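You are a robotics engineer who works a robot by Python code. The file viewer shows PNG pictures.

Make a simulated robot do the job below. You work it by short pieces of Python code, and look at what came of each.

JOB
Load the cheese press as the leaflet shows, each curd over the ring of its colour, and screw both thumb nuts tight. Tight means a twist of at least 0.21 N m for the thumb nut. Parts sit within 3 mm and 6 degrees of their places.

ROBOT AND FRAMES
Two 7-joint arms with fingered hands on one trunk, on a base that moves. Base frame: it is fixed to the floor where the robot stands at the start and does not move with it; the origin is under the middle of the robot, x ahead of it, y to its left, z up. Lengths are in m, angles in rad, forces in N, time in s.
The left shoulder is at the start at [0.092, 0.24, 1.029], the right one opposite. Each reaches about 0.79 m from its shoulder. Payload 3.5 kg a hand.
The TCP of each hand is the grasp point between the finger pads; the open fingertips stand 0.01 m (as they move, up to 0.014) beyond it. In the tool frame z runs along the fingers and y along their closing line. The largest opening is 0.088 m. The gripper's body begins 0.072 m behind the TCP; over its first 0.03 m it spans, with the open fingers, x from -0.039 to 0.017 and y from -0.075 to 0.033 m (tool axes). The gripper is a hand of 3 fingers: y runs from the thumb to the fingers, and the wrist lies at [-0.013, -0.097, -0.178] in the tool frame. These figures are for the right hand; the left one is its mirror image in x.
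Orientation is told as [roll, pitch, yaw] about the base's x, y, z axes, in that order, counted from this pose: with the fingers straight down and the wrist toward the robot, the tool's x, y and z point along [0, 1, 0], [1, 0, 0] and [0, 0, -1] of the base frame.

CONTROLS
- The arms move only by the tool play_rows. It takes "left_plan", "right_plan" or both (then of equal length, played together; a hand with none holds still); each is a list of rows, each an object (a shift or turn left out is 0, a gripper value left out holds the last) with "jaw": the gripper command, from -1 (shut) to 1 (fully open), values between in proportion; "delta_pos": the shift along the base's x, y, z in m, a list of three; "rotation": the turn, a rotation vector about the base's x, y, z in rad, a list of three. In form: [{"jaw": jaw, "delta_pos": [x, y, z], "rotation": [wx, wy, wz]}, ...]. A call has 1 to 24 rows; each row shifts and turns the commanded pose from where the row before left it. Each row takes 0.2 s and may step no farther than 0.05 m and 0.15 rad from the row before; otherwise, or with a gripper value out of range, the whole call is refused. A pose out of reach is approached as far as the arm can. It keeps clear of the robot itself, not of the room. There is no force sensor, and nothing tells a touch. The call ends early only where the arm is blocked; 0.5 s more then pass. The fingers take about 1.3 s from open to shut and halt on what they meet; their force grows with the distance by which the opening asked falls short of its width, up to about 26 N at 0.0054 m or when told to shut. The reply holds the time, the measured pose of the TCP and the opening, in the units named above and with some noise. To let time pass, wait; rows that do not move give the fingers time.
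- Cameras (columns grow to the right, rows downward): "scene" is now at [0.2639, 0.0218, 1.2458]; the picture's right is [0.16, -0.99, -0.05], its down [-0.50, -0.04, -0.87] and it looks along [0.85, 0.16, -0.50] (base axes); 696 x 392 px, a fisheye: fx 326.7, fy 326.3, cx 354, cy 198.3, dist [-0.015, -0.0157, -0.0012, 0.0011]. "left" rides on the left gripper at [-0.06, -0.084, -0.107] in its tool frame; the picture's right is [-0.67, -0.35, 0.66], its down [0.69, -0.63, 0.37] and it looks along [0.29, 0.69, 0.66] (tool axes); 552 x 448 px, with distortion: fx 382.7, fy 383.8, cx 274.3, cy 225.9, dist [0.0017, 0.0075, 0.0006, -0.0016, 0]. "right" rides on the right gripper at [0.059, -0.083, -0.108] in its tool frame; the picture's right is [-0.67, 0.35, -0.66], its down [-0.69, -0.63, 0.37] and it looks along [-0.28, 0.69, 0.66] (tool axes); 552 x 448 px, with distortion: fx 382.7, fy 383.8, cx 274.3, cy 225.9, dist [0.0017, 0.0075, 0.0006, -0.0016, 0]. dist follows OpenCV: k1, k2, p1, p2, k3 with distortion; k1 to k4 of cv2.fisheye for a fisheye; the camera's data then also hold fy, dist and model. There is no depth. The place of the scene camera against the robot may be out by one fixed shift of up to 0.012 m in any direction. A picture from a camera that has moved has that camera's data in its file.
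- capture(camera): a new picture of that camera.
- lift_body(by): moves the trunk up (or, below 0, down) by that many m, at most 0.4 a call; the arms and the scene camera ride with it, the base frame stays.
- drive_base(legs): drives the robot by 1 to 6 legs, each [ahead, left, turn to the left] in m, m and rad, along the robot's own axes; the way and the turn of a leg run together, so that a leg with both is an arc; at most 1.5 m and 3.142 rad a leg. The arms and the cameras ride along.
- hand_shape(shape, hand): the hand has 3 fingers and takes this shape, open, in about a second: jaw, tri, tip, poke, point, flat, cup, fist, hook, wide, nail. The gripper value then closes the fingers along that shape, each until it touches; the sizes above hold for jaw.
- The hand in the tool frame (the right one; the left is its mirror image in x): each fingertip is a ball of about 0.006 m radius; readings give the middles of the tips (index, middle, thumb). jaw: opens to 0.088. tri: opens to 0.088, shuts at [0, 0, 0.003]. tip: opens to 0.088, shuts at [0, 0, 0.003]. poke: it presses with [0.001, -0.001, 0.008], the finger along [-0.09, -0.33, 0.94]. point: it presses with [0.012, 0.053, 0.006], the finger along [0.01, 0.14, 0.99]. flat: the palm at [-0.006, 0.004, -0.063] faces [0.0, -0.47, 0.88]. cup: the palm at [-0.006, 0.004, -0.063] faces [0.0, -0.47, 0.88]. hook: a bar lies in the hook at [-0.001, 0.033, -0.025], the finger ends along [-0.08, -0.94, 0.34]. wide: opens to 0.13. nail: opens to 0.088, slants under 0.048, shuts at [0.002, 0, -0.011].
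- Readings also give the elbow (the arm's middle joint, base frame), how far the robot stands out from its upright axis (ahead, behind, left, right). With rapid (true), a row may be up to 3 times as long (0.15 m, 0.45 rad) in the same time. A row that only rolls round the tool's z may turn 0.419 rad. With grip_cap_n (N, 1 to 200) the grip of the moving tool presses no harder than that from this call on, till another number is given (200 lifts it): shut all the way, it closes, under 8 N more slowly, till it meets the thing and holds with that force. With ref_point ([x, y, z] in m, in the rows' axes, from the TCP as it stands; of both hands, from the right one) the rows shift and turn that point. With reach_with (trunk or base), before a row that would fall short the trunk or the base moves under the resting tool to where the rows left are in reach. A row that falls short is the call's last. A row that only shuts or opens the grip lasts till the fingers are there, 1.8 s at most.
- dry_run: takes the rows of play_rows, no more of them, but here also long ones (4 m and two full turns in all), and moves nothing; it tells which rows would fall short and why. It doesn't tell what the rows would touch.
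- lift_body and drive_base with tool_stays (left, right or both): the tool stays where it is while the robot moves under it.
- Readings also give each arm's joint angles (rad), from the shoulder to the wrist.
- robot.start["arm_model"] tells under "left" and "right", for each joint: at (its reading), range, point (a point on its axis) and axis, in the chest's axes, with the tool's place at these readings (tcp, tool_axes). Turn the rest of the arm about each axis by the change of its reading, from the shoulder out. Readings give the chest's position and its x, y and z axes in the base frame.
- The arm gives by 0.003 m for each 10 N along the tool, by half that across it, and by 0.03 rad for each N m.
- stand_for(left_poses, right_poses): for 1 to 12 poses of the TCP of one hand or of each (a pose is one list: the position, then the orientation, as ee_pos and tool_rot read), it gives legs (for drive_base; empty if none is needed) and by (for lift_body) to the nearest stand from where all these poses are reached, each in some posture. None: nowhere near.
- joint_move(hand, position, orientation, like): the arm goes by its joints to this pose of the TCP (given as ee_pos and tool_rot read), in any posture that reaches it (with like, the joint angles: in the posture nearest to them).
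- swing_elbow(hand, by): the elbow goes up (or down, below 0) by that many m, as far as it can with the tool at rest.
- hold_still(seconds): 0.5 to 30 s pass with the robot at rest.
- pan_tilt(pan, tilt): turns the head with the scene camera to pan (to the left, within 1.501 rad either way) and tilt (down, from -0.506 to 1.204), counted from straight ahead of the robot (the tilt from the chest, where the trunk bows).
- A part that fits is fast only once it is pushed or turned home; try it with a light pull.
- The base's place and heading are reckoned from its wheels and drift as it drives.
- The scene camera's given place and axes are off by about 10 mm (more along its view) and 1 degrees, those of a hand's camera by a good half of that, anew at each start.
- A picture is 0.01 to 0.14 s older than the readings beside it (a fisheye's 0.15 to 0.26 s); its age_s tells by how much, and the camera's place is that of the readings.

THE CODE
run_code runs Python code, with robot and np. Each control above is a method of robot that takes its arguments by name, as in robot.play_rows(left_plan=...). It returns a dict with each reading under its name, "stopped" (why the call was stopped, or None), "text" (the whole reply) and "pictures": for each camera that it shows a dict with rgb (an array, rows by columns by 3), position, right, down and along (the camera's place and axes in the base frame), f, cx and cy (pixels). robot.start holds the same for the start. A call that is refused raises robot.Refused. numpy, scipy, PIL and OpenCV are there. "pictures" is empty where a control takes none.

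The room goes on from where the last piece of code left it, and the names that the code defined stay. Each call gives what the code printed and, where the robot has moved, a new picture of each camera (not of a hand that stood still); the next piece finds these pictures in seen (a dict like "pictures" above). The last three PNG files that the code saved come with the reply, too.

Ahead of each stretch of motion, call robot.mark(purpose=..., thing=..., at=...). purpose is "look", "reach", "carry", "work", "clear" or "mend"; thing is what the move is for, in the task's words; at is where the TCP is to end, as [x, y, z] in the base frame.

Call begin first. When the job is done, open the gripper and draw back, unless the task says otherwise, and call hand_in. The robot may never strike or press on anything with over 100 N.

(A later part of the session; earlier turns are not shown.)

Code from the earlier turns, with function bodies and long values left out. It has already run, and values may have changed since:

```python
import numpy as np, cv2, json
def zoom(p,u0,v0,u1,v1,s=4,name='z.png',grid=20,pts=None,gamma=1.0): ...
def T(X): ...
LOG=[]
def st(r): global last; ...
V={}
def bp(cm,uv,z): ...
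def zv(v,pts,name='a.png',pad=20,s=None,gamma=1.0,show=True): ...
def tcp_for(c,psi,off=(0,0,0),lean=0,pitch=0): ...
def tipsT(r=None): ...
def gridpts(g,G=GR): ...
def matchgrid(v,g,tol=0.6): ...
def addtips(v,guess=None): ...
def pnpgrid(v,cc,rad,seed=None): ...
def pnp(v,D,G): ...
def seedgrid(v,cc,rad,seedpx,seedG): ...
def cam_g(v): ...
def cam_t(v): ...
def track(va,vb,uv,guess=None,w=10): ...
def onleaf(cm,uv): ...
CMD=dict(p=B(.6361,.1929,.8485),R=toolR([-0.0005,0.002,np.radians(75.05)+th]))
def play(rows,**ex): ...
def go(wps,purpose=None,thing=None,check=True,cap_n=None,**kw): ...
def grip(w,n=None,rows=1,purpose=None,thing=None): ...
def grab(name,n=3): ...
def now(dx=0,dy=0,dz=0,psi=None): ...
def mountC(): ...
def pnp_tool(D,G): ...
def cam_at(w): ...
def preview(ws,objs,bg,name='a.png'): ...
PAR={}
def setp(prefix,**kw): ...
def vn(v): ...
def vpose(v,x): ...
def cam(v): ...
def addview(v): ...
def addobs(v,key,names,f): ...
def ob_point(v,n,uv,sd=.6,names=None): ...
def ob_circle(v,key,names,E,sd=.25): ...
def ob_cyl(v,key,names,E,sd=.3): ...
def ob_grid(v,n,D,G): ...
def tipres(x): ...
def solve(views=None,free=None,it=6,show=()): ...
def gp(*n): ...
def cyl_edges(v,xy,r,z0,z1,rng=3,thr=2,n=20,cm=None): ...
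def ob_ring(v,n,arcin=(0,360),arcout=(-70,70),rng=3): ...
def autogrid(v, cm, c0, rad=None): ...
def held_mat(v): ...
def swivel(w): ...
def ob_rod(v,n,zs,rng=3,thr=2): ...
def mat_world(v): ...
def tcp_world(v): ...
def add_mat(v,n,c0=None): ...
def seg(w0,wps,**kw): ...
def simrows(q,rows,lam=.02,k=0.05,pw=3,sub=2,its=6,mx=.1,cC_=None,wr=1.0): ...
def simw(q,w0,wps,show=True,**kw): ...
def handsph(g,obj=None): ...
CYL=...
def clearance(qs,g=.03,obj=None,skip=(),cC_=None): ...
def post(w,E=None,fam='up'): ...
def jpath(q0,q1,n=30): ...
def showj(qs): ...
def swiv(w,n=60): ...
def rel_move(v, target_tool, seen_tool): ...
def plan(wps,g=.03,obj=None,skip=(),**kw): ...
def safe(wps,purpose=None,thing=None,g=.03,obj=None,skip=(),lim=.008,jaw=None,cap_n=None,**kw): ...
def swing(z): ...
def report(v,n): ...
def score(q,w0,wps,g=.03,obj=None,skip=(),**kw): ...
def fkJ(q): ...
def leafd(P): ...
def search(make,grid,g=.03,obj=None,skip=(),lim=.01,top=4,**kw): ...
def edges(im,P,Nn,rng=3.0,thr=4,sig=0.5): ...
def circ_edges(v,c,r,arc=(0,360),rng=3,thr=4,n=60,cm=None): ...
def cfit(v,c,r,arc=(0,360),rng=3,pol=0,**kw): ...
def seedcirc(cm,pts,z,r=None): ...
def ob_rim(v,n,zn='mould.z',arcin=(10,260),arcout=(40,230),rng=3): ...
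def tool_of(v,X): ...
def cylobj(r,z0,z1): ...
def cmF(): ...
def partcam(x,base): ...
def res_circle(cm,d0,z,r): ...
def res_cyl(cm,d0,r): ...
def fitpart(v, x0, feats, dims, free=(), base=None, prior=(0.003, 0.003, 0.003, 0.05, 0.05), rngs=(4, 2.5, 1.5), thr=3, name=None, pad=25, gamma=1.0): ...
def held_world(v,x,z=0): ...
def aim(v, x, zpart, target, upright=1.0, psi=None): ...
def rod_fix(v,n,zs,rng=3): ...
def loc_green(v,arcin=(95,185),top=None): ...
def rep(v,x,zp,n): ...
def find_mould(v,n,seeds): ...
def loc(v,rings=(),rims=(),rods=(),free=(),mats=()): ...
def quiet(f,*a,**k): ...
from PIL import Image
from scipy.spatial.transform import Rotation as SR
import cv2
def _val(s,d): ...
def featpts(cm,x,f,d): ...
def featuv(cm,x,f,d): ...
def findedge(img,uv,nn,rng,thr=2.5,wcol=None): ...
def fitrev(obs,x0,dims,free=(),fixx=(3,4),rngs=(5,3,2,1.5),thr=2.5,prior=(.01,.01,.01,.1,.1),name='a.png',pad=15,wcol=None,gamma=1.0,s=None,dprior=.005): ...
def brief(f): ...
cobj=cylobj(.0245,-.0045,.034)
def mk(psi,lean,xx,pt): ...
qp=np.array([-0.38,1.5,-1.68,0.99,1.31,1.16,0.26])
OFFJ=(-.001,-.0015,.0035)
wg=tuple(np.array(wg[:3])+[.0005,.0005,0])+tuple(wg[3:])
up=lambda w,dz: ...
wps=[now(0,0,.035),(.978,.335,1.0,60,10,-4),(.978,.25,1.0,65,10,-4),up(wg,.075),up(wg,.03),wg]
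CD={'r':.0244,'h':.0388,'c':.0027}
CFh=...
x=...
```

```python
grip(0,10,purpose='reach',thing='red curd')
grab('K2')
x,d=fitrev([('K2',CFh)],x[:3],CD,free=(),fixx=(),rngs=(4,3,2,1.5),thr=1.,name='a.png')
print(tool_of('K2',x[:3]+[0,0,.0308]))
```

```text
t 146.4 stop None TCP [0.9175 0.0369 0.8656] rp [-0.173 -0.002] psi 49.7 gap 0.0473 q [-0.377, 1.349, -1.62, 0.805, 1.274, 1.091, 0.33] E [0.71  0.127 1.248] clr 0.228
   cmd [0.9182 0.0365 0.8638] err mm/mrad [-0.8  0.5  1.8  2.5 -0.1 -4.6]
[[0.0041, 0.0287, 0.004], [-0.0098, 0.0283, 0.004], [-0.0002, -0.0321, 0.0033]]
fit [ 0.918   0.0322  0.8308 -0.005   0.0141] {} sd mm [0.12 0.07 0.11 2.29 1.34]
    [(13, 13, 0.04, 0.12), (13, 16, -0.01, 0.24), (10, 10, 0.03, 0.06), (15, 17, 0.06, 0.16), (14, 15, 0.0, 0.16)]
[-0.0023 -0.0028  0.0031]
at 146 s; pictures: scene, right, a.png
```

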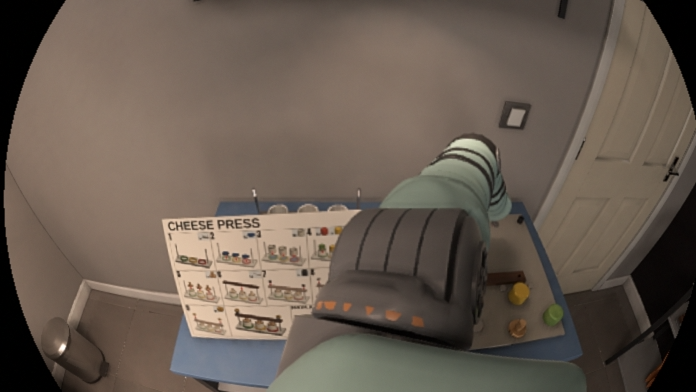

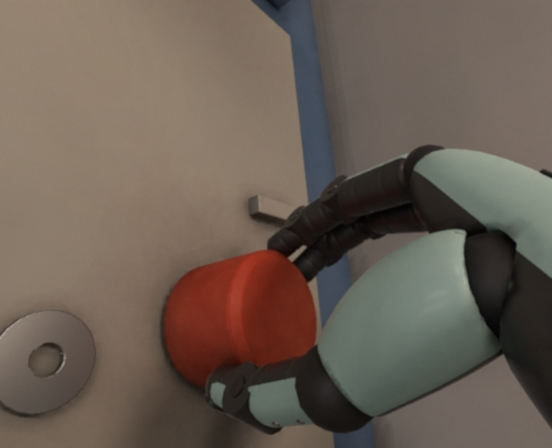

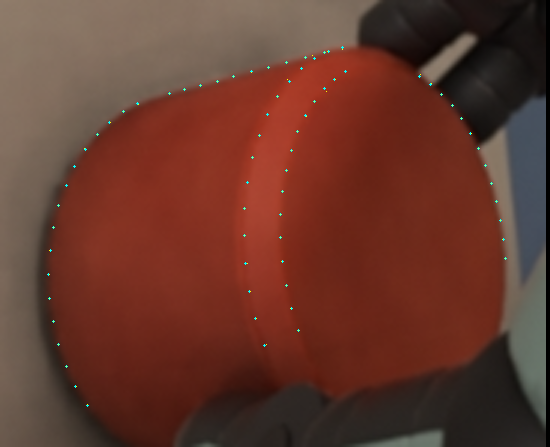

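```python
CYL.pop('cred',None)
wps=[now(0,0,.09),(.978,.24,1.028,65,10,-4),(.978,.335,1.028,60,10,-4),(.956,.346,.965,50,10,0),(.956,.346,.933,50,10,0)]
r=safe(wps,'carry','red curd',g=.049,obj=cobj,skip=('mR',))
grab('K3')
```

```text
plan n 16 end q [ 0.12  1.75 -1.3   1.49  2.32  0.24 -0.48] E [0.75 0.21 1.36] maxdq 0.55 mg 0.53 err 0.000 {'leaf': (0.031, 15, 16), 'wall': (0.031, 11, 1), 'table': (0.016, 0, 34), 'rodR': (0.015, 10, 34), 'mY': (0.034, 15, 35)}
t 150.2 stop None TCP [0.9563 0.3457 0.9328] rp [-0.176  0.   ] psi 50.0 gap 0.0001 q [0.122, 1.752, -1.304, 1.482, 2.293, 0.236, -0.459] E [0.753 0.207 1.358] clr 0.104
   cmd [0.956 0.346 0.933] err mm/mrad [ 0.3 -0.3 -0.2 -0.9 -1.1 -0.6]
at 150 s; pictures: scene, right
```

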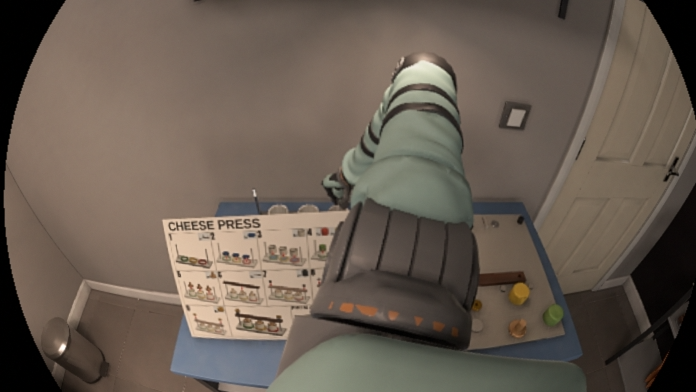

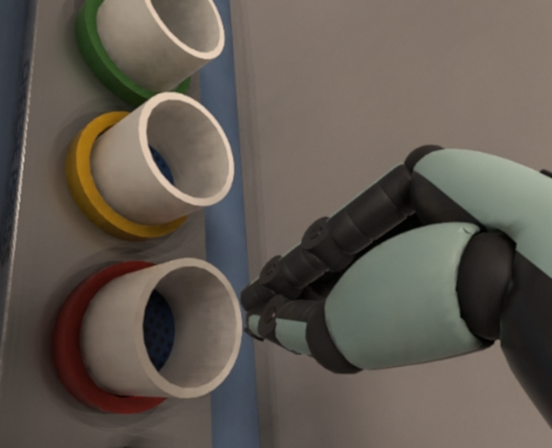

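```python
S7=robot.capture(camera='scene')['pictures']['scene']
zoom(S7,330,180,620,392,s=4,name='a.png',grid=20)
print(last['text'][:1500])
```

```text
time_s: 150.2
left_ee_pos: [-0.2489, 0.801, 1.2727]
left_tool_rot: [-0.001, -0.003, 1.572]
left_finger_gap: 0.0876
left_shape: jaw
left_fingertips: [[-0.0051, 0.0488, 0.0013], [0.009, 0.0495, 0.0032], [0.0005, -0.0499, 0.0021]]
left_joint angles: [-0.159, 2.267, 0.154, 2.009, 2.023, -0.798, 0.836]
left_elbow: [-0.3471, 0.4375, 1.5239]
right_ee_pos: [0.8187, 0.6031, 0.9328]
right_tool_rot: [-0.176, 0.0, 1.16]
right_finger_gap: 0.0001
right_shape: jaw
right_fingertips: [[0.0048, -0.0014, 0.0035], [-0.0092, -0.0003, 0.002], [-0.0022, -0.0051, 0.0032]]
right_joint angles: [0.122, 1.752, -1.304, 1.482, 2.293, 0.236, -0.459]
right_elbow: [0.6632, 0.4122, 1.3578]
right joints allow a turn about the tool's z of: [0.0, 0.0]
trunk travel left (down, up): [-0.403, 0.051]
robot x, y, heading: [0.124, 0.3844, 1.576]
stands out: [0.484, 0.248, 0.545, 0.724]
chest position: [0.1224, 0.3556, 1.3314]
chest axes: [[-0.0044, 1.0, -0.0081], [-1.0, -0.0043, 0.0007], [0.0006, 0.0081, 1.0]]
head pan, tilt: [-1.302, 0.75]
at 150 s; pictures: a.png
```

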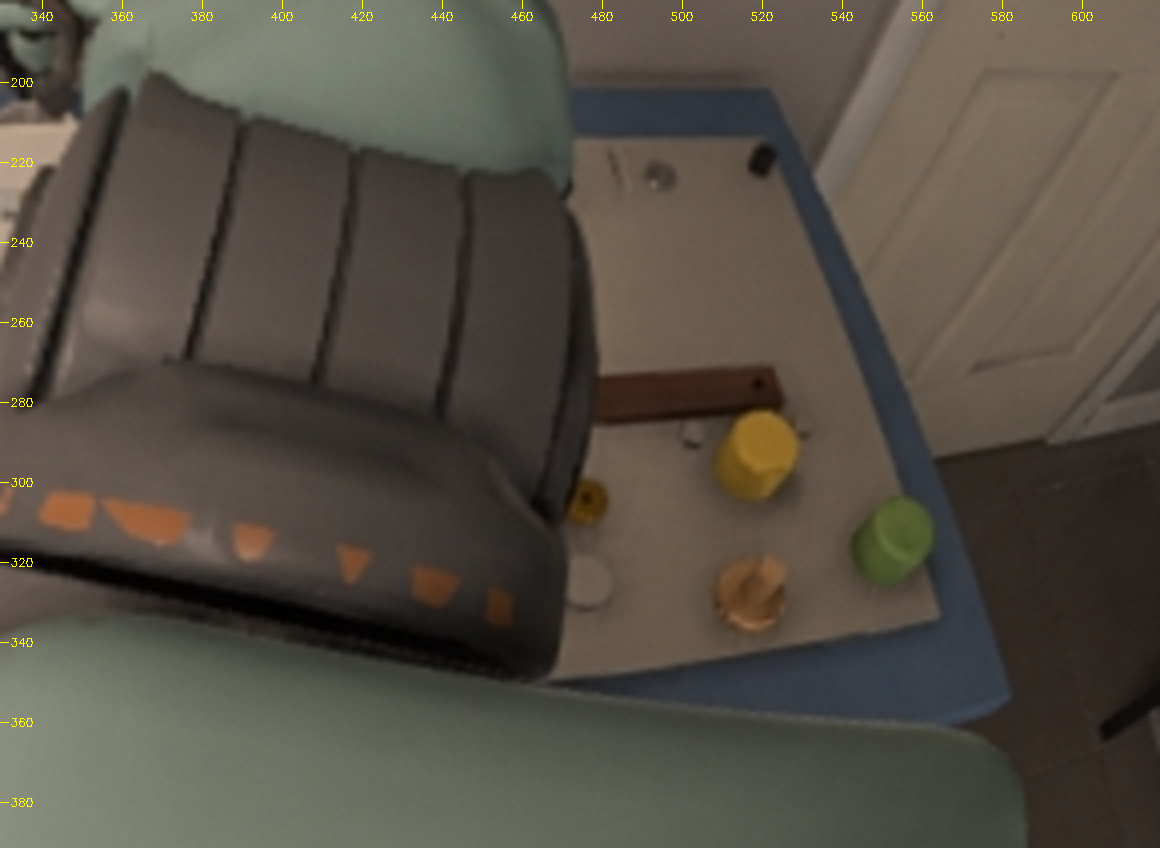

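```python
setp('mR',x=.9565,y=.3422)
loc('K3',[('red',None,(100,255)),('yel',(125,235),(100,250))],[('mY',(0,360),(-90,90)),('mR',(0,360),(-90,90))],[],free=('mR.x','mR.y'))
print(gp('mR.x','mR.y'))
wps=[now(0,0,.02),(.978,.335,1.0,60,10,-4),(.978,.25,1.0,65,10,-4),(.95,.13,.98,55,10,-2)]
r=safe(wps,'mend','red curd',g=.068,skip=('mR',),jaw=.068,cap_n=200)
grab('K4')
```

```text
K3 red ring.ro (16, 17, 0.18) [-0.5 -0.3  0. ]
K3 yel ring.ri (28, 28, 0.07) [-0.8 -0.3  0. ]
K3 yel ring.ro (38, 38, 0.06) [0.1 0.1 0. ]
K3 mY mould.ri (90, 90, 0.08) [-0.4 -0.1  0. ]
K3 mY mould.ro (45, 45, 0.07) [0.2 0.1 0. ]
Traceback (most recent call last):
  File "code119", line 2, in <module>
    loc('K3',[('red',None,(100,255)),('yel',(125,235),(100,250))],[('mY',(0,360),(-90,90)),('mR',(0,360),(-90,90))],[],free=('mR.x','mR.y'))
    ~~~^^^^^^^^^^^^^^^^^^^^^^^^^^^^^^^^^^^^^^^^^^^^^^^^^^^^^^^^^^^^^^^^^^^^^^^^^^^^^^^^^^^^^^^^^^^^^^^^^^^^^^^^^^^^^^^^^^^^^^^^^^^^^^^^^^^^^
  File "code96", line 8, in loc
    for n,ai,ao in rims: ob_rim(v,n,'mp.z',ai,ao,rng=(4,1.5)[k])
                         ~~~~~~^^^^^^^^^^^^^^^^^^^^^^^^^^^^^^^^^
  File "code82", line 30, in ob_rim
    c0=gp(n+'.x',n+'.y',zn);out=[]
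  File "code52", line 72, in gp
    def gp(*n): return np.array([PAR[k] for k in n])
                                 ~~~^^^
KeyError: 'mR.x'
at 150 s; pictures: none, as the robot has not moved
```

```python
print([k for k in PAR if k.startswith('mR')])
for k in [k for k in PAR if k.startswith('mR')]: PAR.pop(k)
PAR['mR.x']=.9565;PAR['mR.y']=.3422
loc('K3',[('red',None,(100,255)),('yel',(125,235),(100,250))],[('mY',(0,360),(-90,90)),('mR',(0,360),(-90,90))],[],free=('mR.x','mR.y'))
print(gp('mR.x','mR.y'))
wps=[now(0,0,.02),(.978,.335,1.0,60,10,-4),(.978,.25,1.0,65,10,-4),(.95,.13,.98,55,10,-2)]
r=safe(wps,'mend','red curd',g=.068,skip=('mR',),jaw=.068,cap_n=200)
grab('K4')
```

```text
['mRx', 'mRy']
K3 red ring.ro (16, 17, 0.18) [-0.5 -0.3  0. ]
K3 yel ring.ri (28, 28, 0.07) [-0.8 -0.3  0. ]
K3 yel ring.ro (38, 38, 0.06) [0.1 0.1 0. ]
K3 mY mould.ri (90, 90, 0.08) [-0.4 -0.1  0. ]
K3 mY mould.ro (45, 45, 0.07) [0.2 0.1 0. ]
K3 mR mould.ri (90, 90, 0.07) [-0.7  0.3  0. ]
K3 mR mould.ro (45, 45, 0.09) [0.2 0.  0. ]
K3 red ring.ro (21, 21, 0.12) [0.2 0.1 0. ]
K3 yel ring.ri (28, 28, 0.07) [-0.1 -0.1  0. ]
K3 yel ring.ro (38, 38, 0.05) [0.1 0.1 0. ]
K3 mY mould.ri (90, 90, 0.07) [ 0. -0.  0.]
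K3 mY mould.ro (45, 45, 0.06) [0.1 0.1 0. ]
K3 mR mould.ri (90, 90, 0.07) [-0. -0.  0.]
K3 mR mould.ro (45, 45, 0.08) [0. 0. 0.]
[0.9561 0.3429]
plan n 9 end q [-0.39  1.82 -1.45  1.31  1.24  1.    0.26] E [0.74 0.17 1.38] maxdq 0.71 mg 0.58 err 0.000 {'leaf': (0.04, 0, 16), 'wall': (0.022, 2, 1), 'rodR': (0.019, 1, 2)}
t 152.6 stop None TCP [0.9511 0.1285 0.981 ] rp [-0.173 -0.035] psi 54.5 gap 0.0681 q [-0.429, 1.82, -1.407, 1.304, 1.236, 1.0, 0.279] E [0.739 0.172 1.38 ] clr 0.246
   cmd [0.95 0.13 0.98] err mm/mrad [ 1.1 -1.5  1.   1.   1.2 -7.9]
at 153 s; pictures: scene, right
```

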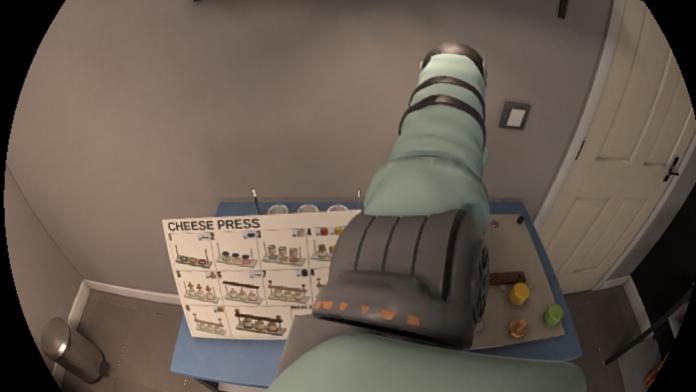

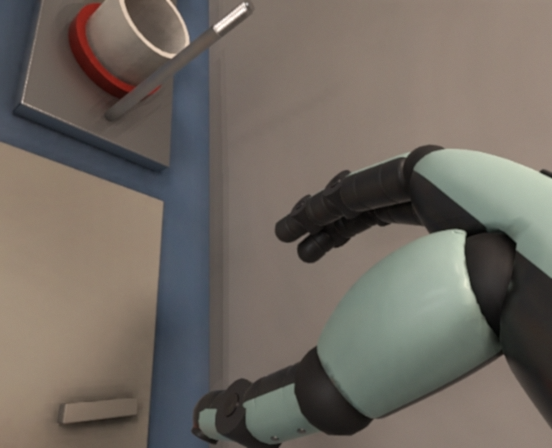

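```python
cm=cam('K4')
for uv in [(0,447),(150,447),(0,140),(100,410),(210,447),(210,200)]: print(uv,bp(cm,uv,.83))
wg=tcp_for((.918,.0322,.8605),50,OFFJ,10,0)
r=safe([(.905,.04,.94,50,10,0)],'mend','red curd',g=.068)
grab('K5')
```

```text
(0, 447) [0.9227 0.0794 0.83  ]
(150, 447) [1.0081 0.0647 0.83  ]
(0, 140) [0.8953 0.2407 0.83  ]
(100, 410) [0.9719 0.0901 0.83  ]
(210, 447) [1.0597 0.056  0.83  ]
(210, 200) [1.0587 0.2544 0.83  ]
plan n 5 end q [-0.54  1.64 -1.48  1.19  1.29  1.15  0.19] E [0.73 0.13 1.34] maxdq 0.05 mg 0.61 err 0.000 {}
t 153.9 stop None TCP [0.905  0.0396 0.9411] rp [-0.172 -0.002] psi 49.8 gap 0.0681 q [-0.559, 1.635, -1.459, 1.199, 1.29, 1.145, 0.182] E [0.731 0.133 1.338] clr 0.271
   cmd [0.905 0.04  0.94 ] err mm/mrad [ 0.  -0.4  1.1  3.2  0.6 -3.6]
at 154 s; pictures: scene, right
```

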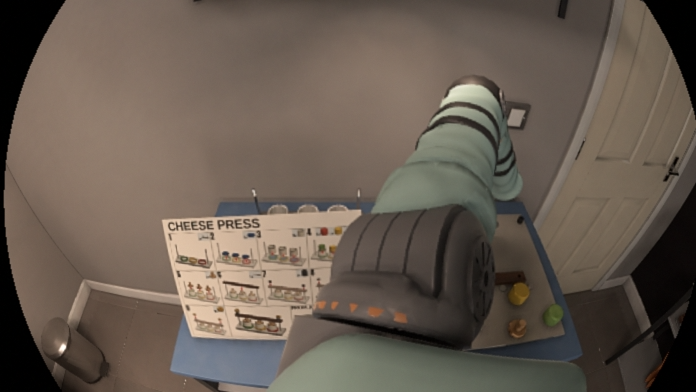

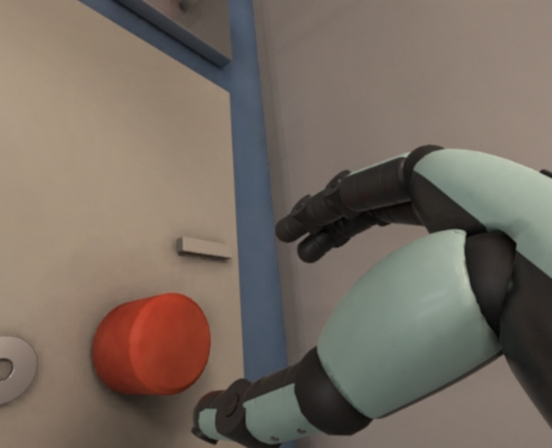

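```python
CFa=[('c','h','r-c',[(-70,70)],0),('c','h-c','r',[(110,250)],0),('s','h-c-.002','c+.003','r',(1,-1)),('c','c','r',[(110,250)],0)]
x,d=fitrev([('K5',CFa)],[.918,.0322,.8305],CD,free=('r','h'),fixx=(2,3,4),rngs=(8,6,4,3,2,1.5),thr=1.,wcol=(1,-.8,-.3),name='a.png')
zoom(V['K2'],170,200,350,440,s=5,name='b.png',grid=20,gamma=.7)
print(V['K2']['tips'],V['J3']['tips'],V['J3']['gap'], V['H3']['tips'])
```

```text
fit [0.9168 0.03   0.8305 0.     0.    ] {'r': 0.0244, 'h': 0.0386} sd mm [0.09 0.06 0.07 0.16]
    [(20, 23, 0.25, 0.25), (20, 23, 0.44, 0.44), (20, 20, 0.11, 0.42), (23, 23, -0.02, 0.1)]
[[ 0.0041  0.0287  0.004 ]
 [-0.0098  0.0283  0.004 ]
 [-0.0002 -0.0321  0.0033]] [[ 0.0057  0.0285  0.0039]
 [-0.0103  0.0309  0.0037]
 [ 0.0015 -0.032   0.0014]] 0.048 [[ 0.0056  0.0295  0.0032]
 [-0.0093  0.0306  0.0032]
 [ 0.0004 -0.0318  0.0022]]
at 154 s; pictures: a.png, b.png
```

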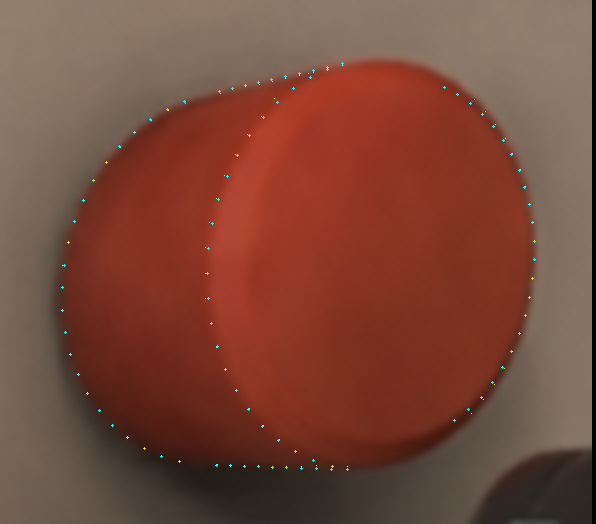

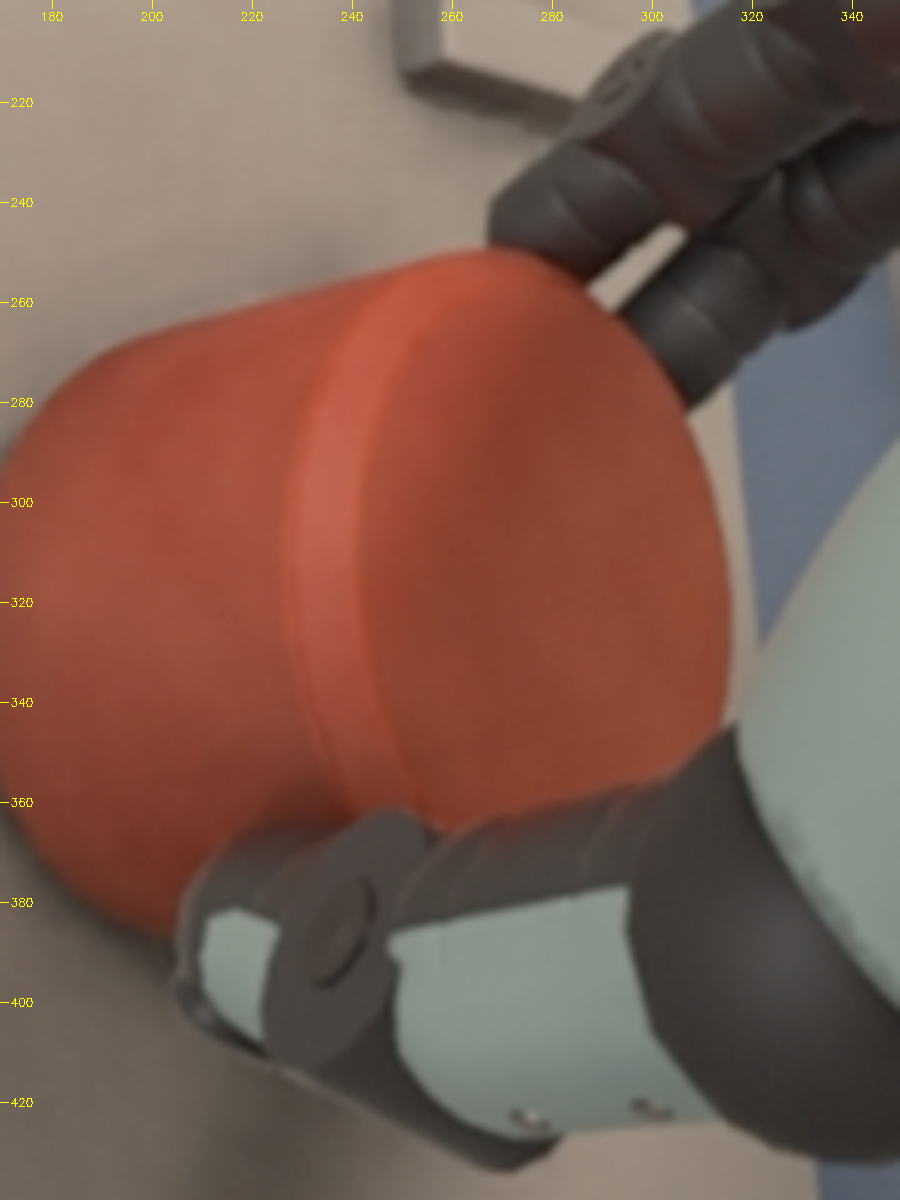

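```python
for k,v in V.items():
    if 'gap' in v and v['gap']<.062: print(k,v['gap'],np.round(v['tips'],4).tolist())
print(type(LOG),len(LOG)); 
print(str(LOG[-6:])[:1500])
zoom(V['J3'],170,200,350,440,s=5,name='a.png',grid=20,gamma=.7)
print({k:round(float(v),4) for k,v in PAR.items() if k.startswith('mat.')})
```

```text
A3 0.0179 [[0.0054, 0.0133, 0.0046], [-0.0088, 0.0142, 0.0034], [-0.0008, -0.025, 0.0049]]
A6 0.0533 [[0.0054, 0.0326, 0.0049], [-0.0086, 0.0318, 0.0026], [-0.0005, -0.0337, 0.0031]]
B1 0.0535 [[0.0054, 0.0326, 0.0049], [-0.0091, 0.0308, 0.0037], [-0.0005, -0.0337, 0.0031]]
B2 0.0534 [[0.0036, 0.032, 0.0044], [-0.0092, 0.0319, 0.0029], [-0.0005, -0.0337, 0.0031]]
B3 0.053 [[0.0036, 0.032, 0.0044], [-0.009, 0.0305, 0.0042], [-0.0005, -0.0337, 0.0031]]
B4 0.053 [[0.0036, 0.032, 0.0044], [-0.009, 0.0305, 0.0042], [-0.0005, -0.0337, 0.0031]]
B5 0.0528 [[0.0051, 0.0317, 0.0036], [-0.009, 0.0305, 0.0042], [-0.0005, -0.0337, 0.0031]]
C2 0.0536 [[0.0048, 0.032, 0.0039], [-0.0092, 0.0326, 0.0024], [-0.0002, -0.0336, 0.0027]]
C3 0.0534 [[0.0048, 0.032, 0.0039], [-0.0092, 0.0326, 0.0024], [-0.0002, -0.0336, 0.0027]]
C4 0.0537 [[0.0048, 0.032, 0.0039], [-0.009, 0.0321, 0.0043], [-0.0002, -0.0329, 0.0027]]
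C5 0.0537 [[0.0048, 0.032, 0.0039], [-0.0093, 0.0322, 0.0033], [-0.0002, -0.0329, 0.0027]]
C6 0.0537 [[0.0048, 0.032, 0.0039], [-0.0093, 0.0322, 0.0033], [-0.0002, -0.0329, 0.0027]]
D2 0.0541 [[0.0052, 0.0315, 0.0043], [-0.0103, 0.0319, 0.0029], [-0.0003, -0.0341, 0.0031]]
D3 0.0532 [[0.0052, 0.0315, 0.0043], [-0.0105, 0.0309, 0.0029], [-0.0003, -0.0341, 0.0031]]
D4 0.0532 [[0.0052, 0.0315, 0.0043], [-0.0105, 0.0309, 0.0029], [-0.0003, -0.0341, 0.0031]]
D5 0.0532 [[0.0052, 0.0315, 0.0043], [-0.0105, 0.0309, 0.0029], [-0.0003, -0.0341, 0.0031]]
D6 0.0532 [[0.0052, 0.0315, 0.0043], [-0.0105, 0.0309, 0.0029], [-0.0003, -0.0341, 0.0031]]
E3 0.0525 [[0.0046, 0.0295, 0.0039], [-0.0087, 0.0303, 0.0028], [0.0007, -0.0341, 0.0026]]
F1 0.0499 [[0.0063, 0.03, 0.0036], [-0.0087, 0.0303, 0.0028], [-0.0004, -0.0328, 0.0029]]
F2 0.0493 [[0.0039, 0.0297, 0.0048], [-0.0087, 0.0303, 0.0028], [-0.0005, -0.0337, 0.0031]]
F3 0.0494 [[0.0056, 0.0289, 0.0031], [-0.0087, 0.0303, 0.0028], [-0.0006, -0.0338, 0.0034]]
F4 0.0493 [[0.0039, 0.0277, 0.0031], [-0.0087, 0.0303, 0.0028], [-0.0012, -0.035, 0.0017]]
G3 0.0518 [[0.0048, 0.0325, 0.0029], [-0.0087, 0.0314, 0.0029], [0.0002, -0.0331, 0.0032]]
H1 0.0489 [[0.0056, 0.0295, 0.0032], [-0.0103, 0.0304, 0.003], [0.0004, -0.0318, 0.0022]]
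H2 0.0489 [[0.0056, 0.0295, 0.0032], [-0.0103, 0.0304, 0.003], [0.0004, -0.0318, 0.0022]]
H3 0.049 [[0.0056, 0.0295, 0.0032], [-0.0093, 0.0306, 0.0032], [0.0004, -0.0318, 0.0022]]
I3 0.0493 [[0.0054, 0.0305, 0.0038], [-0.0103, 0.0309, 0.0037], [-0.0003, -0.032, 0.0028]]
J1 0.0481 [[0.0057, 0.0285, 0.0039], [-0.0103, 0.0309, 0.0037], [-0.0001, -0.0322, 0.0011]]
J2 0.048 [[0.0057, 0.0285, 0.0039], [-0.0103, 0.0309, 0.0037], [-0.0001, -0.0322, 0.0011]]
J3 0.048 [[0.0057, 0.0285, 0.0039], [-0.0103, 0.0309, 0.0037], [0.0015, -0.032, 0.0014]]
K2 0.0473 [[0.0041, 0.0287, 0.004], [-0.0098, 0.0283, 0.004], [-0.0002, -0.0321, 0.0033]]
K3 0.0001 [[0.0048, -0.0014, 0.0035], [-0.0092, -0.0003, 0.002], [-0.0022, -0.0051, 0.0032]]
<class 'list'> 65
[{'stopped': None, 'time_s': 140.7, 'left_ee_pos': [-0.2489, 0.7996, 1.2722], 'left_tool_rot': [-0.001, -0.001, 1.572], 'left_finger_gap': 0.0876, 'left_shape': 'jaw', 'left_fingertips': [[-0.0051, 0.0488, 0.0013], [0.009, 0.0495, 0.0032], [0.0005, -0.0499, 0.0021]], 'left_joint angles': [-0.155, 2.267, 0.154, 2.009, 2.026, -0.799, 0.836], 'left_elbow': [-0.3456, 0.4371, 1.5182], 'right_ee_pos': [0.8152, 0.6041, 0.8821], 'right_tool_rot': [-0.161, -0.005, 1.158], 'right_finger_gap': 0.0693, 'right_shape': 'jaw', 'right_fingertips': [[0.0051, 0.0397, 0.0034], [-0.0106, 0.0406, 0.0046], [0.0007, -0.0406, 0.0037]], 'right_joint angles': [0.213, 1.602, -1.445, 1.342, 2.115, 0.291, -0.298], 'right_elbow': [0.6638, 0.4247, 1.3169], "right joints allow a turn about the tool's z of": [0.0, 0.0], 'trunk travel left (down, up)': [-0.403, 0.051], 'robot x, y, heading': [0.124, 0.3844, 1.576], 'stands out': [0.484, 0.248, 0.545, 0.731], 'chest position': [0.1237, 0.3557, 1.3299], 'chest axes': [[-0.0043, 1.0, -0.0085], [-1.0, -0.0043, 0.0008], [0.0007,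 0.0085, 1.0]], 'head pan, tilt': [-1.302, 0.75]}, {'stopped': None, 'time_s': 144.9, 'left_ee_pos': [-0.2492, 0.7995, 1.2719], 'left_tool_rot': [-0.001, -0.003, 1.572], 'left_finger_gap': 0.0876, 'left_shape': 'jaw', 'left_fingertips': [[-0.0051, 0.0488, 0.0013], [0.009, 0.0495, 0.0032], [0.0005, -0.0499, 0.0021]], 'left_joint angles': [-0.155, 2.267, 0.154, 2.009, 2.026, -0.799, 0.836], 'left_elbow': [-0.3456, 0.4371, 1.5182], 'right_ee_p
{}
at 154 s; pictures: a.png
```

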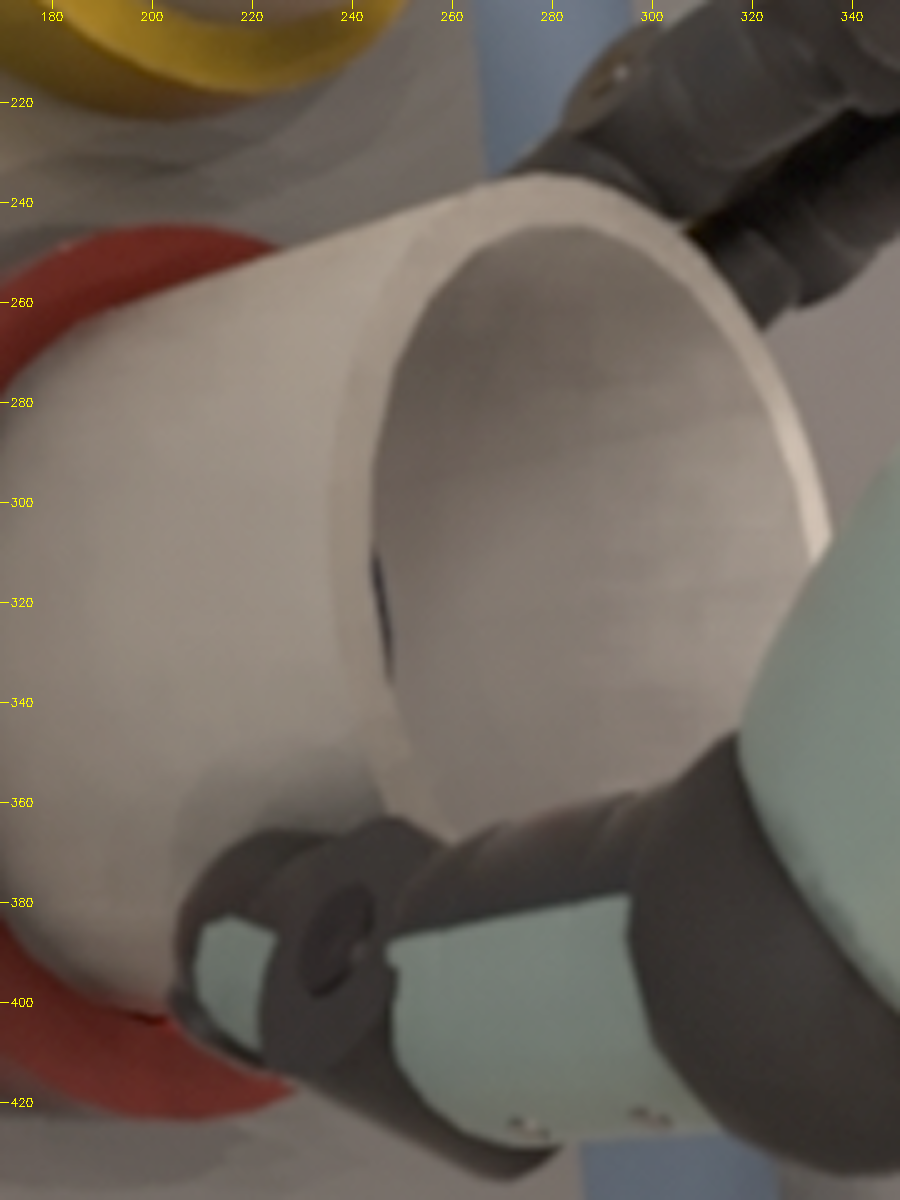

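```python
wg=tcp_for((.917,.031,.8545),50,OFFJ,10,0)
r=safe([up(wg,.03),wg],'mend','red curd',g=.068)
grab('K6')
x,d=fitrev([('K6',CFh)],[.917,.031,.8305],CD,free=(),fixx=(3,4),rngs=(6,4,3,2,1.5),thr=1.,name='a.png')
print(tool_of('K6',x[:3]+[0,0,.0248]))
```

```text
plan n 4 end q [-0.44  1.31 -1.48  0.74  1.19  1.06  0.37] E [0.7  0.11 1.24] maxdq 0.16 mg 0.61 err 0.000 {'table': (0.018, 3, 0)}
t 155.1 stop None TCP [0.9164 0.0329 0.8602] rp [-0.17  -0.002] psi 49.8 gap 0.0681 q [-0.449, 1.311, -1.466, 0.75, 1.18, 1.051, 0.368] E [0.703 0.116 1.246] clr 0.236
   cmd [0.9167 0.0332 0.8578] err mm/mrad [-0.4 -0.3  2.4  4.4  2.2 -3.6]
fit [0.9172 0.0298 0.8312 0.     0.    ] {} sd mm [0.17 0.05 0.17]
    [(9, 13, -1.45, 1.45), (13, 16, -0.36, 0.48), (10, 10, -0.01, 0.04), (16, 17, 0.2, 0.22), (15, 15, -0.15, 0.2)]
[-0.0022 -0.0013  0.0028]
at 155 s; pictures: scene, right, a.png
```

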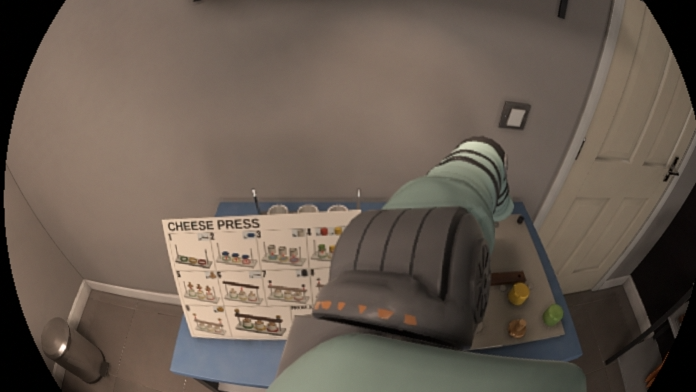

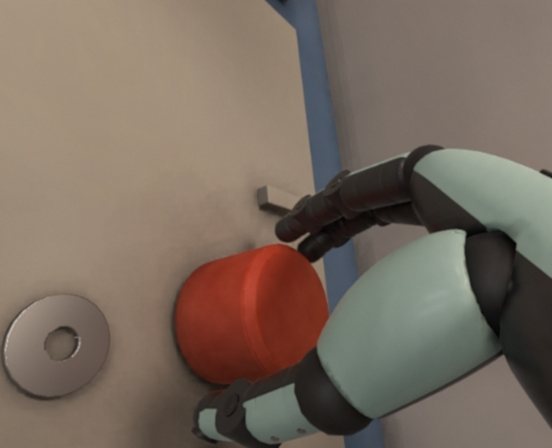

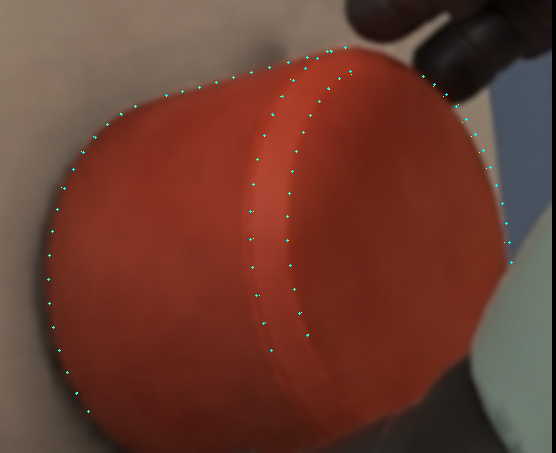

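```python
grip(0,15,purpose='mend',thing='red curd')
grab('K7')
r=go([now(0,0,.02)],'carry','red curd',v=.008)
grab('K8'); print(last['right_fingertips'])
x,d=fitrev([('K8',CFh)],[.917,.030,.851],CD,free=(),fixx=(),rngs=(6,4,3,2,1.5),thr=1.,name='a.png')
print(tool_of('K8',x[:3]+[0,0,.0248]))
```

```text
t 156.6 stop None TCP [0.9167 0.0328 0.8605] rp [-0.172 -0.002] psi 49.8 gap 0.044 q [-0.45, 1.312, -1.464, 0.756, 1.183, 1.049, 0.363] E [0.704 0.118 1.243] clr 0.234
   cmd [0.9167 0.0332 0.8578] err mm/mrad [-0.1 -0.4  2.7  3.2  0.6 -3.6]
[[0.0051, 0.0259, 0.004], [-0.0089, 0.0271, 0.0032], [-0.0004, -0.0297, 0.0033]]
t 157.9 stop None TCP [0.9167 0.0312 0.8784] rp [-0.172 -0.002] psi 49.7 gap 0.0407 q [-0.482, 1.389, -1.447, 0.86, 1.204, 1.059, 0.323] E [0.713 0.116 1.268] clr 0.246
   cmd [0.9167 0.0332 0.8778] err mm/mrad [-0.  -1.9  0.6  3.2  0.6 -5.6]
[[0.005, 0.0245, 0.0023], [-0.0099, 0.0267, 0.0026], [0.001, -0.0284, 0.0027]]
fit [0.9166 0.0282 0.8496 0.0112 0.0181] {} sd mm [0.12 0.08 0.11 2.49 1.47]
    [(13, 13, 0.01, 0.11), (13, 16, -0.15, 0.42), (10, 10, 0.03, 0.1), (17, 17, -0.01, 0.16), (15, 15, 0.13, 0.19)]
[-0.0019 -0.0025  0.0036]
at 158 s; pictures: scene, right, a.png
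```

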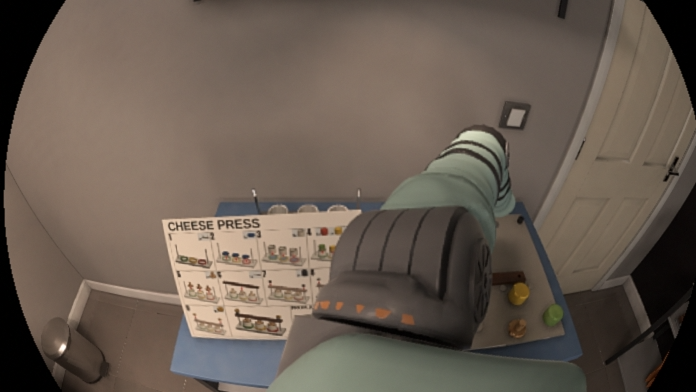

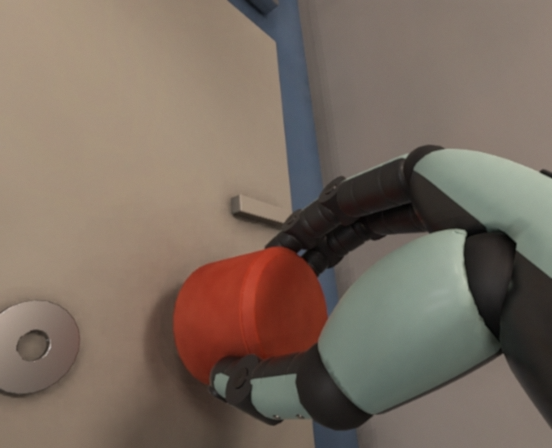

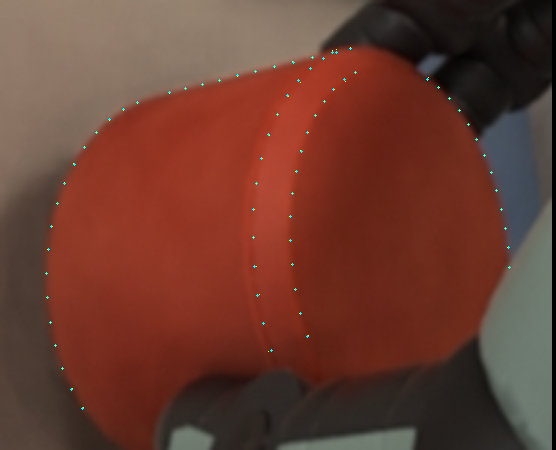

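```python
cobj=cylobj(.0245,-.011,.029)
wps=[now(0,0,.07),(.978,.24,1.026,65,10,-4),(.978,.335,1.026,60,10,-4),(.956,.346,.96,50,9.5,0),(.956,.346,.926,50,9.5,0)]
r=safe(wps,'carry','red curd',g=.045,obj=cobj,skip=('mR',),v=.03)
grab('K9')
def locP(v,which):
    L={'mR':([('red',None,(100,255)),('yel',(125,235),(100,250))],[('mY',(0,360),(-90,90)),('mR',(110,250),(110,250))])}[which]
    quiet(loc,v,L[0],L[1],[])
zoom(V['K9'],40,200,360,440,s=4,name='b.png',grid=20)
```

```text
plan n 18 end q [ 0.03  1.72 -1.2   1.46  2.3   0.22 -0.47] E [0.75 0.2  1.35] maxdq 0.50 mg 0.56 err 0.000 {'leaf': (0.031, 17, 16), 'wall': (0.033, 12, 1), 'table': (0.031, 0, 34), 'rodR': (0.013, 14, 2), 'mY': (0.029, 17, 0)}
t 162.7 stop None TCP [0.9546 0.3442 0.9256] rp [-0.163  0.   ] psi 49.7 gap 0.0403 q [-0.01, 1.726, -1.15, 1.464, 2.32, 0.218, -0.494] E [0.755 0.204 1.351] clr 0.101
   cmd [0.956 0.346 0.926] err mm/mrad [-1.4 -1.8 -0.4  1.8  2.1 -4.6]
at 163 s; pictures: scene, right, b.png
```

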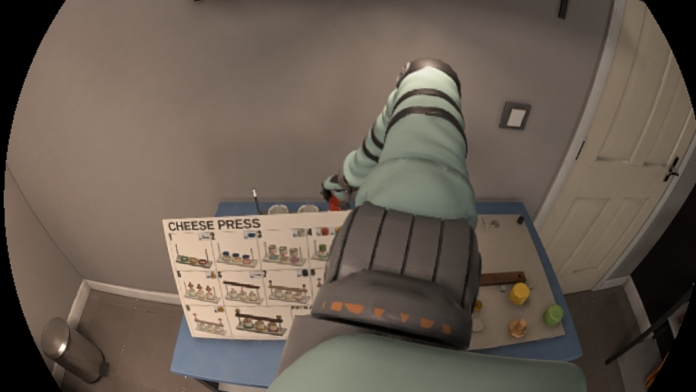

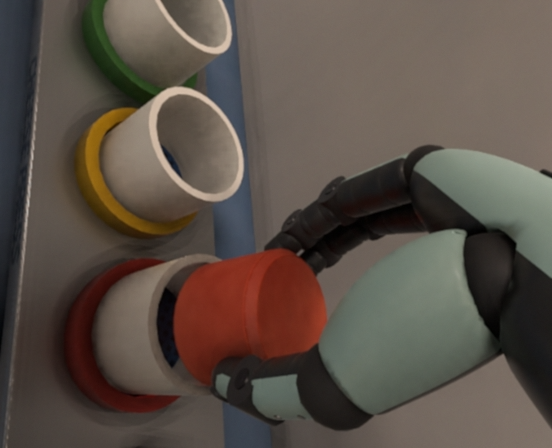

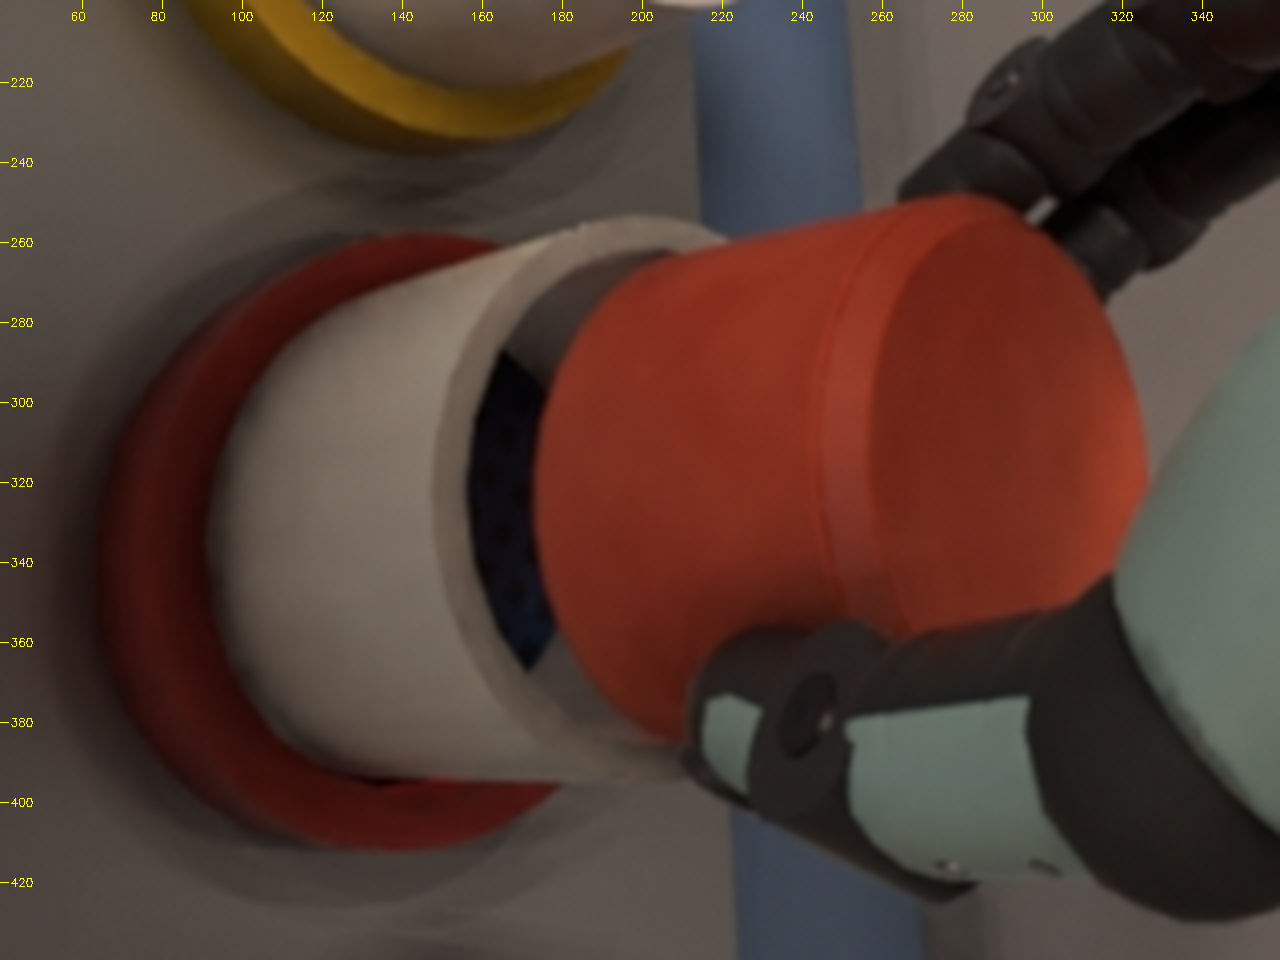

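```python
CD={'r':.0245,'h':.039,'c':.0027}
def curd_at(v,n,x0,feats=None,name='a.png',**k):
    x,d=fitrev([(v,feats or CFh)],x0,CD,fixx=(),rngs=(5,3,2,1.5),thr=1.,name=name,**k)
    print(v,'off mm',np.round((x[:2]-gp(n+'.x',n+'.y'))*1e3,2),'foot z',round(x[2],4),'axis tilt (dx,dy)',np.round([x[4],-x[3]],4),'tool',tool_of(v,x[:3]+[0,0,.0248]), 'tcp-cmd',np.round((tcp_world(v)[0]-T(CMD['p']))*1e3,1))
    return x
locP('K9','mR')
x=curd_at('K9','mR',[.955,.341,.897])
```

```text
K9 red ring.ro (20, 20, 0.13) [0.2 0.  0. ]
K9 yel ring.ri (28, 28, 0.08) [-0.1 -0.1  0. ]
K9 yel ring.ro (38, 38, 0.09) [0.1 0.1 0. ]
K9 mY mould.ri (90, 90, 0.08) [ 0.1 -0.   0. ]
K9 mY mould.ro (45, 45, 0.04) [0.1 0.1 0. ]
K9 mR mould.ri (34, 34, 0.12) [ 0.1 -0.   0. ]
K9 mR mould.ro (4, 6, 0.13) [-5.9 -1.9  0. ]
poor: [('K9', 'mRmould.ro', 29.1)]
fit [0.9562 0.3417 0.8961 0.0312 0.0216] {} sd mm [0.12 0.08 0.12 2.95 1.59]
    [(13, 13, 0.04, 0.19), (13, 16, 0.08, 0.19), (10, 10, 0.2, 0.2), (17, 17, 0.01, 0.1), (0, 15, 0, 0)]
K9 off mm [ 0.19 -1.22] foot z 0.8961 axis tilt (dx,dy) [ 0.0216 -0.0312] tool [-0.0022 -0.0017  0.005 ] tcp-cmd [-0.9 -1.1 -0.5]
at 163 s; pictures: a.png
```

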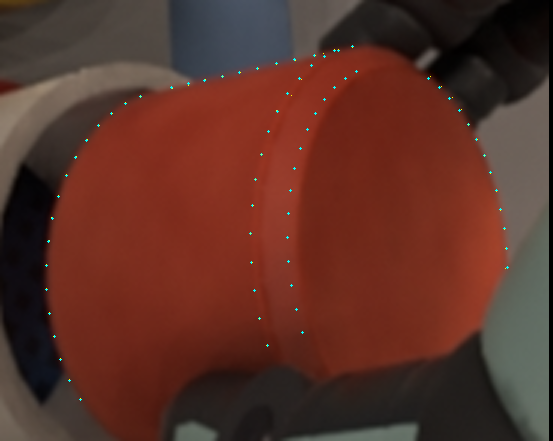

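```python
def to_tool(v,x):
    p,Rw=tcp_world(v); ax=SR.from_rotvec([x[3],x[4],0]).apply([0,0,1.]); return Rw.T@(np.array(x[:3])-p),Rw.T@ax
def from_tool(v,h):
    p,Rw=tcp_world(v); ax=Rw@h[1]; return np.r_[p+Rw@h[0],-np.arcsin(ax[1]),np.arcsin(ax[0])]
quiet(loc,'K9',[('red',None,(100,255)),('yel',(125,235),(100,250))],[('mY',(0,360),(-90,90)),('mR',(100,250),(65,85))],[])
x8,_=fitrev([('K8',CFh)],[.917,.030,.851],CD,fixx=(),rngs=(6,4,3,2,1.5),thr=1.,name=None)
h8=to_tool('K8',x8); print(h8)
x0=from_tool('K9',h8); print(x0)
x,d=fitrev([('K9',CFh)],x0,CD,fixx=(),rngs=(2.5,2,1.5),thr=.7,name='a.png')
print(to_tool('K9',x),(x[:2]-gp('mR.x','mR.y'))*1e3)
```

```text
K9 red ring.ro (20, 20, 0.13) [0.1 0.  0. ]
K9 yel ring.ri (28, 28, 0.08) [-0.1 -0.1  0. ]
K9 yel ring.ro (38, 38, 0.09) [0.1 0.1 0. ]
K9 mY mould.ri (90, 90, 0.08) [ 0. -0.  0.]
K9 mY mould.ro (45, 45, 0.04) [0.1 0.1 0. ]
K9 mR mould.ri (36, 36, 0.11) [-0.  0.  0.]
K9 mR mould.ro (5, 5, 0.2) [ 1.1 -0.2  0. ]
poor: [('K9', 'mRmould.ro', 2.3)]
fit [0.9172 0.0283 0.849  0.0114 0.0177] {} sd mm [0.12 0.08 0.11 2.43 1.41]
    [(13, 13, 0.0, 0.1), (13, 16, -0.09, 0.43), (10, 10, 0.02, 0.1), (17, 17, -0.0, 0.15), (15, 15, 0.11, 0.18)]
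(array([ 0.0022, -0.0022,  0.0287]), array([-0.1936,  0.0038, -0.9811]))
[0.9556 0.3417 0.8968 0.0186 0.0257]
fit [0.9562 0.3417 0.8961 0.0307 0.0213] {} sd mm [0.12 0.09 0.12 3.03 1.62]
    [(13, 13, 0.04, 0.17), (12, 16, 0.05, 0.22), (10, 10, 0.2, 0.2), (17, 17, 0.0, 0.09), (0, 15, 0, 0)]
(array([ 0.0018, -0.0018,  0.0294]), array([-0.198 , -0.0082, -0.9802])) [ 0.1137 -1.2107]
at 163 s; pictures: a.png
```

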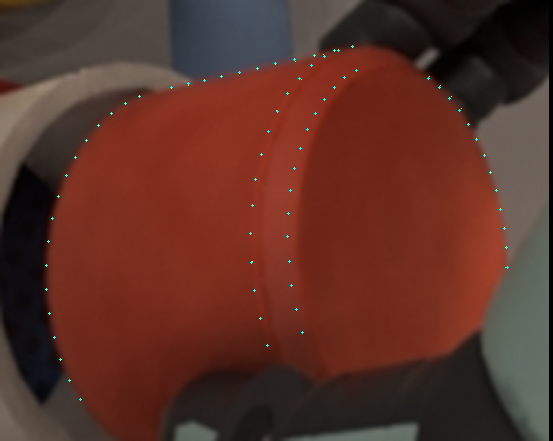

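```python
def enh(v,u0,v0,u1,v1,s=6,ch=0):
    a=V[v]['rgb'][v0:v1,u0:u1].astype(float)[...,ch]; lo,hi=np.percentile(a,[3,97]); a=np.clip((a-lo)/(hi-lo),0,1)*255
    return cv2.resize(a.astype(np.uint8),None,fx=s,fy=s,interpolation=cv2.INTER_CUBIC)
Image.fromarray(np.hstack([enh(v,220,235,300,365) for v in ['K6','K8','K9']])).save('a.png')
for v in ['K6','K8','K9']: print(v,np.round(V[v]['rgb'][305:312,238:264,0].mean(0)).astype(int))
```

```text
K6 [136 137 141 146 147 147 151 154 155 155 155 154 154 154 153 153 151 145 135 126 122 120 118 116 115 114]
K8 [153 158 161 161 163 166 166 166 166 165 164 162 162 161 159 155 145 135 130 127 125 123 121 118 116 115]
K9 [134 135 135 137 141 142 140 142 145 144 143 143 143 143 144 143 143 142 137 126 118 113 111 110 109 108]
at 163 s; pictures: a.png
```

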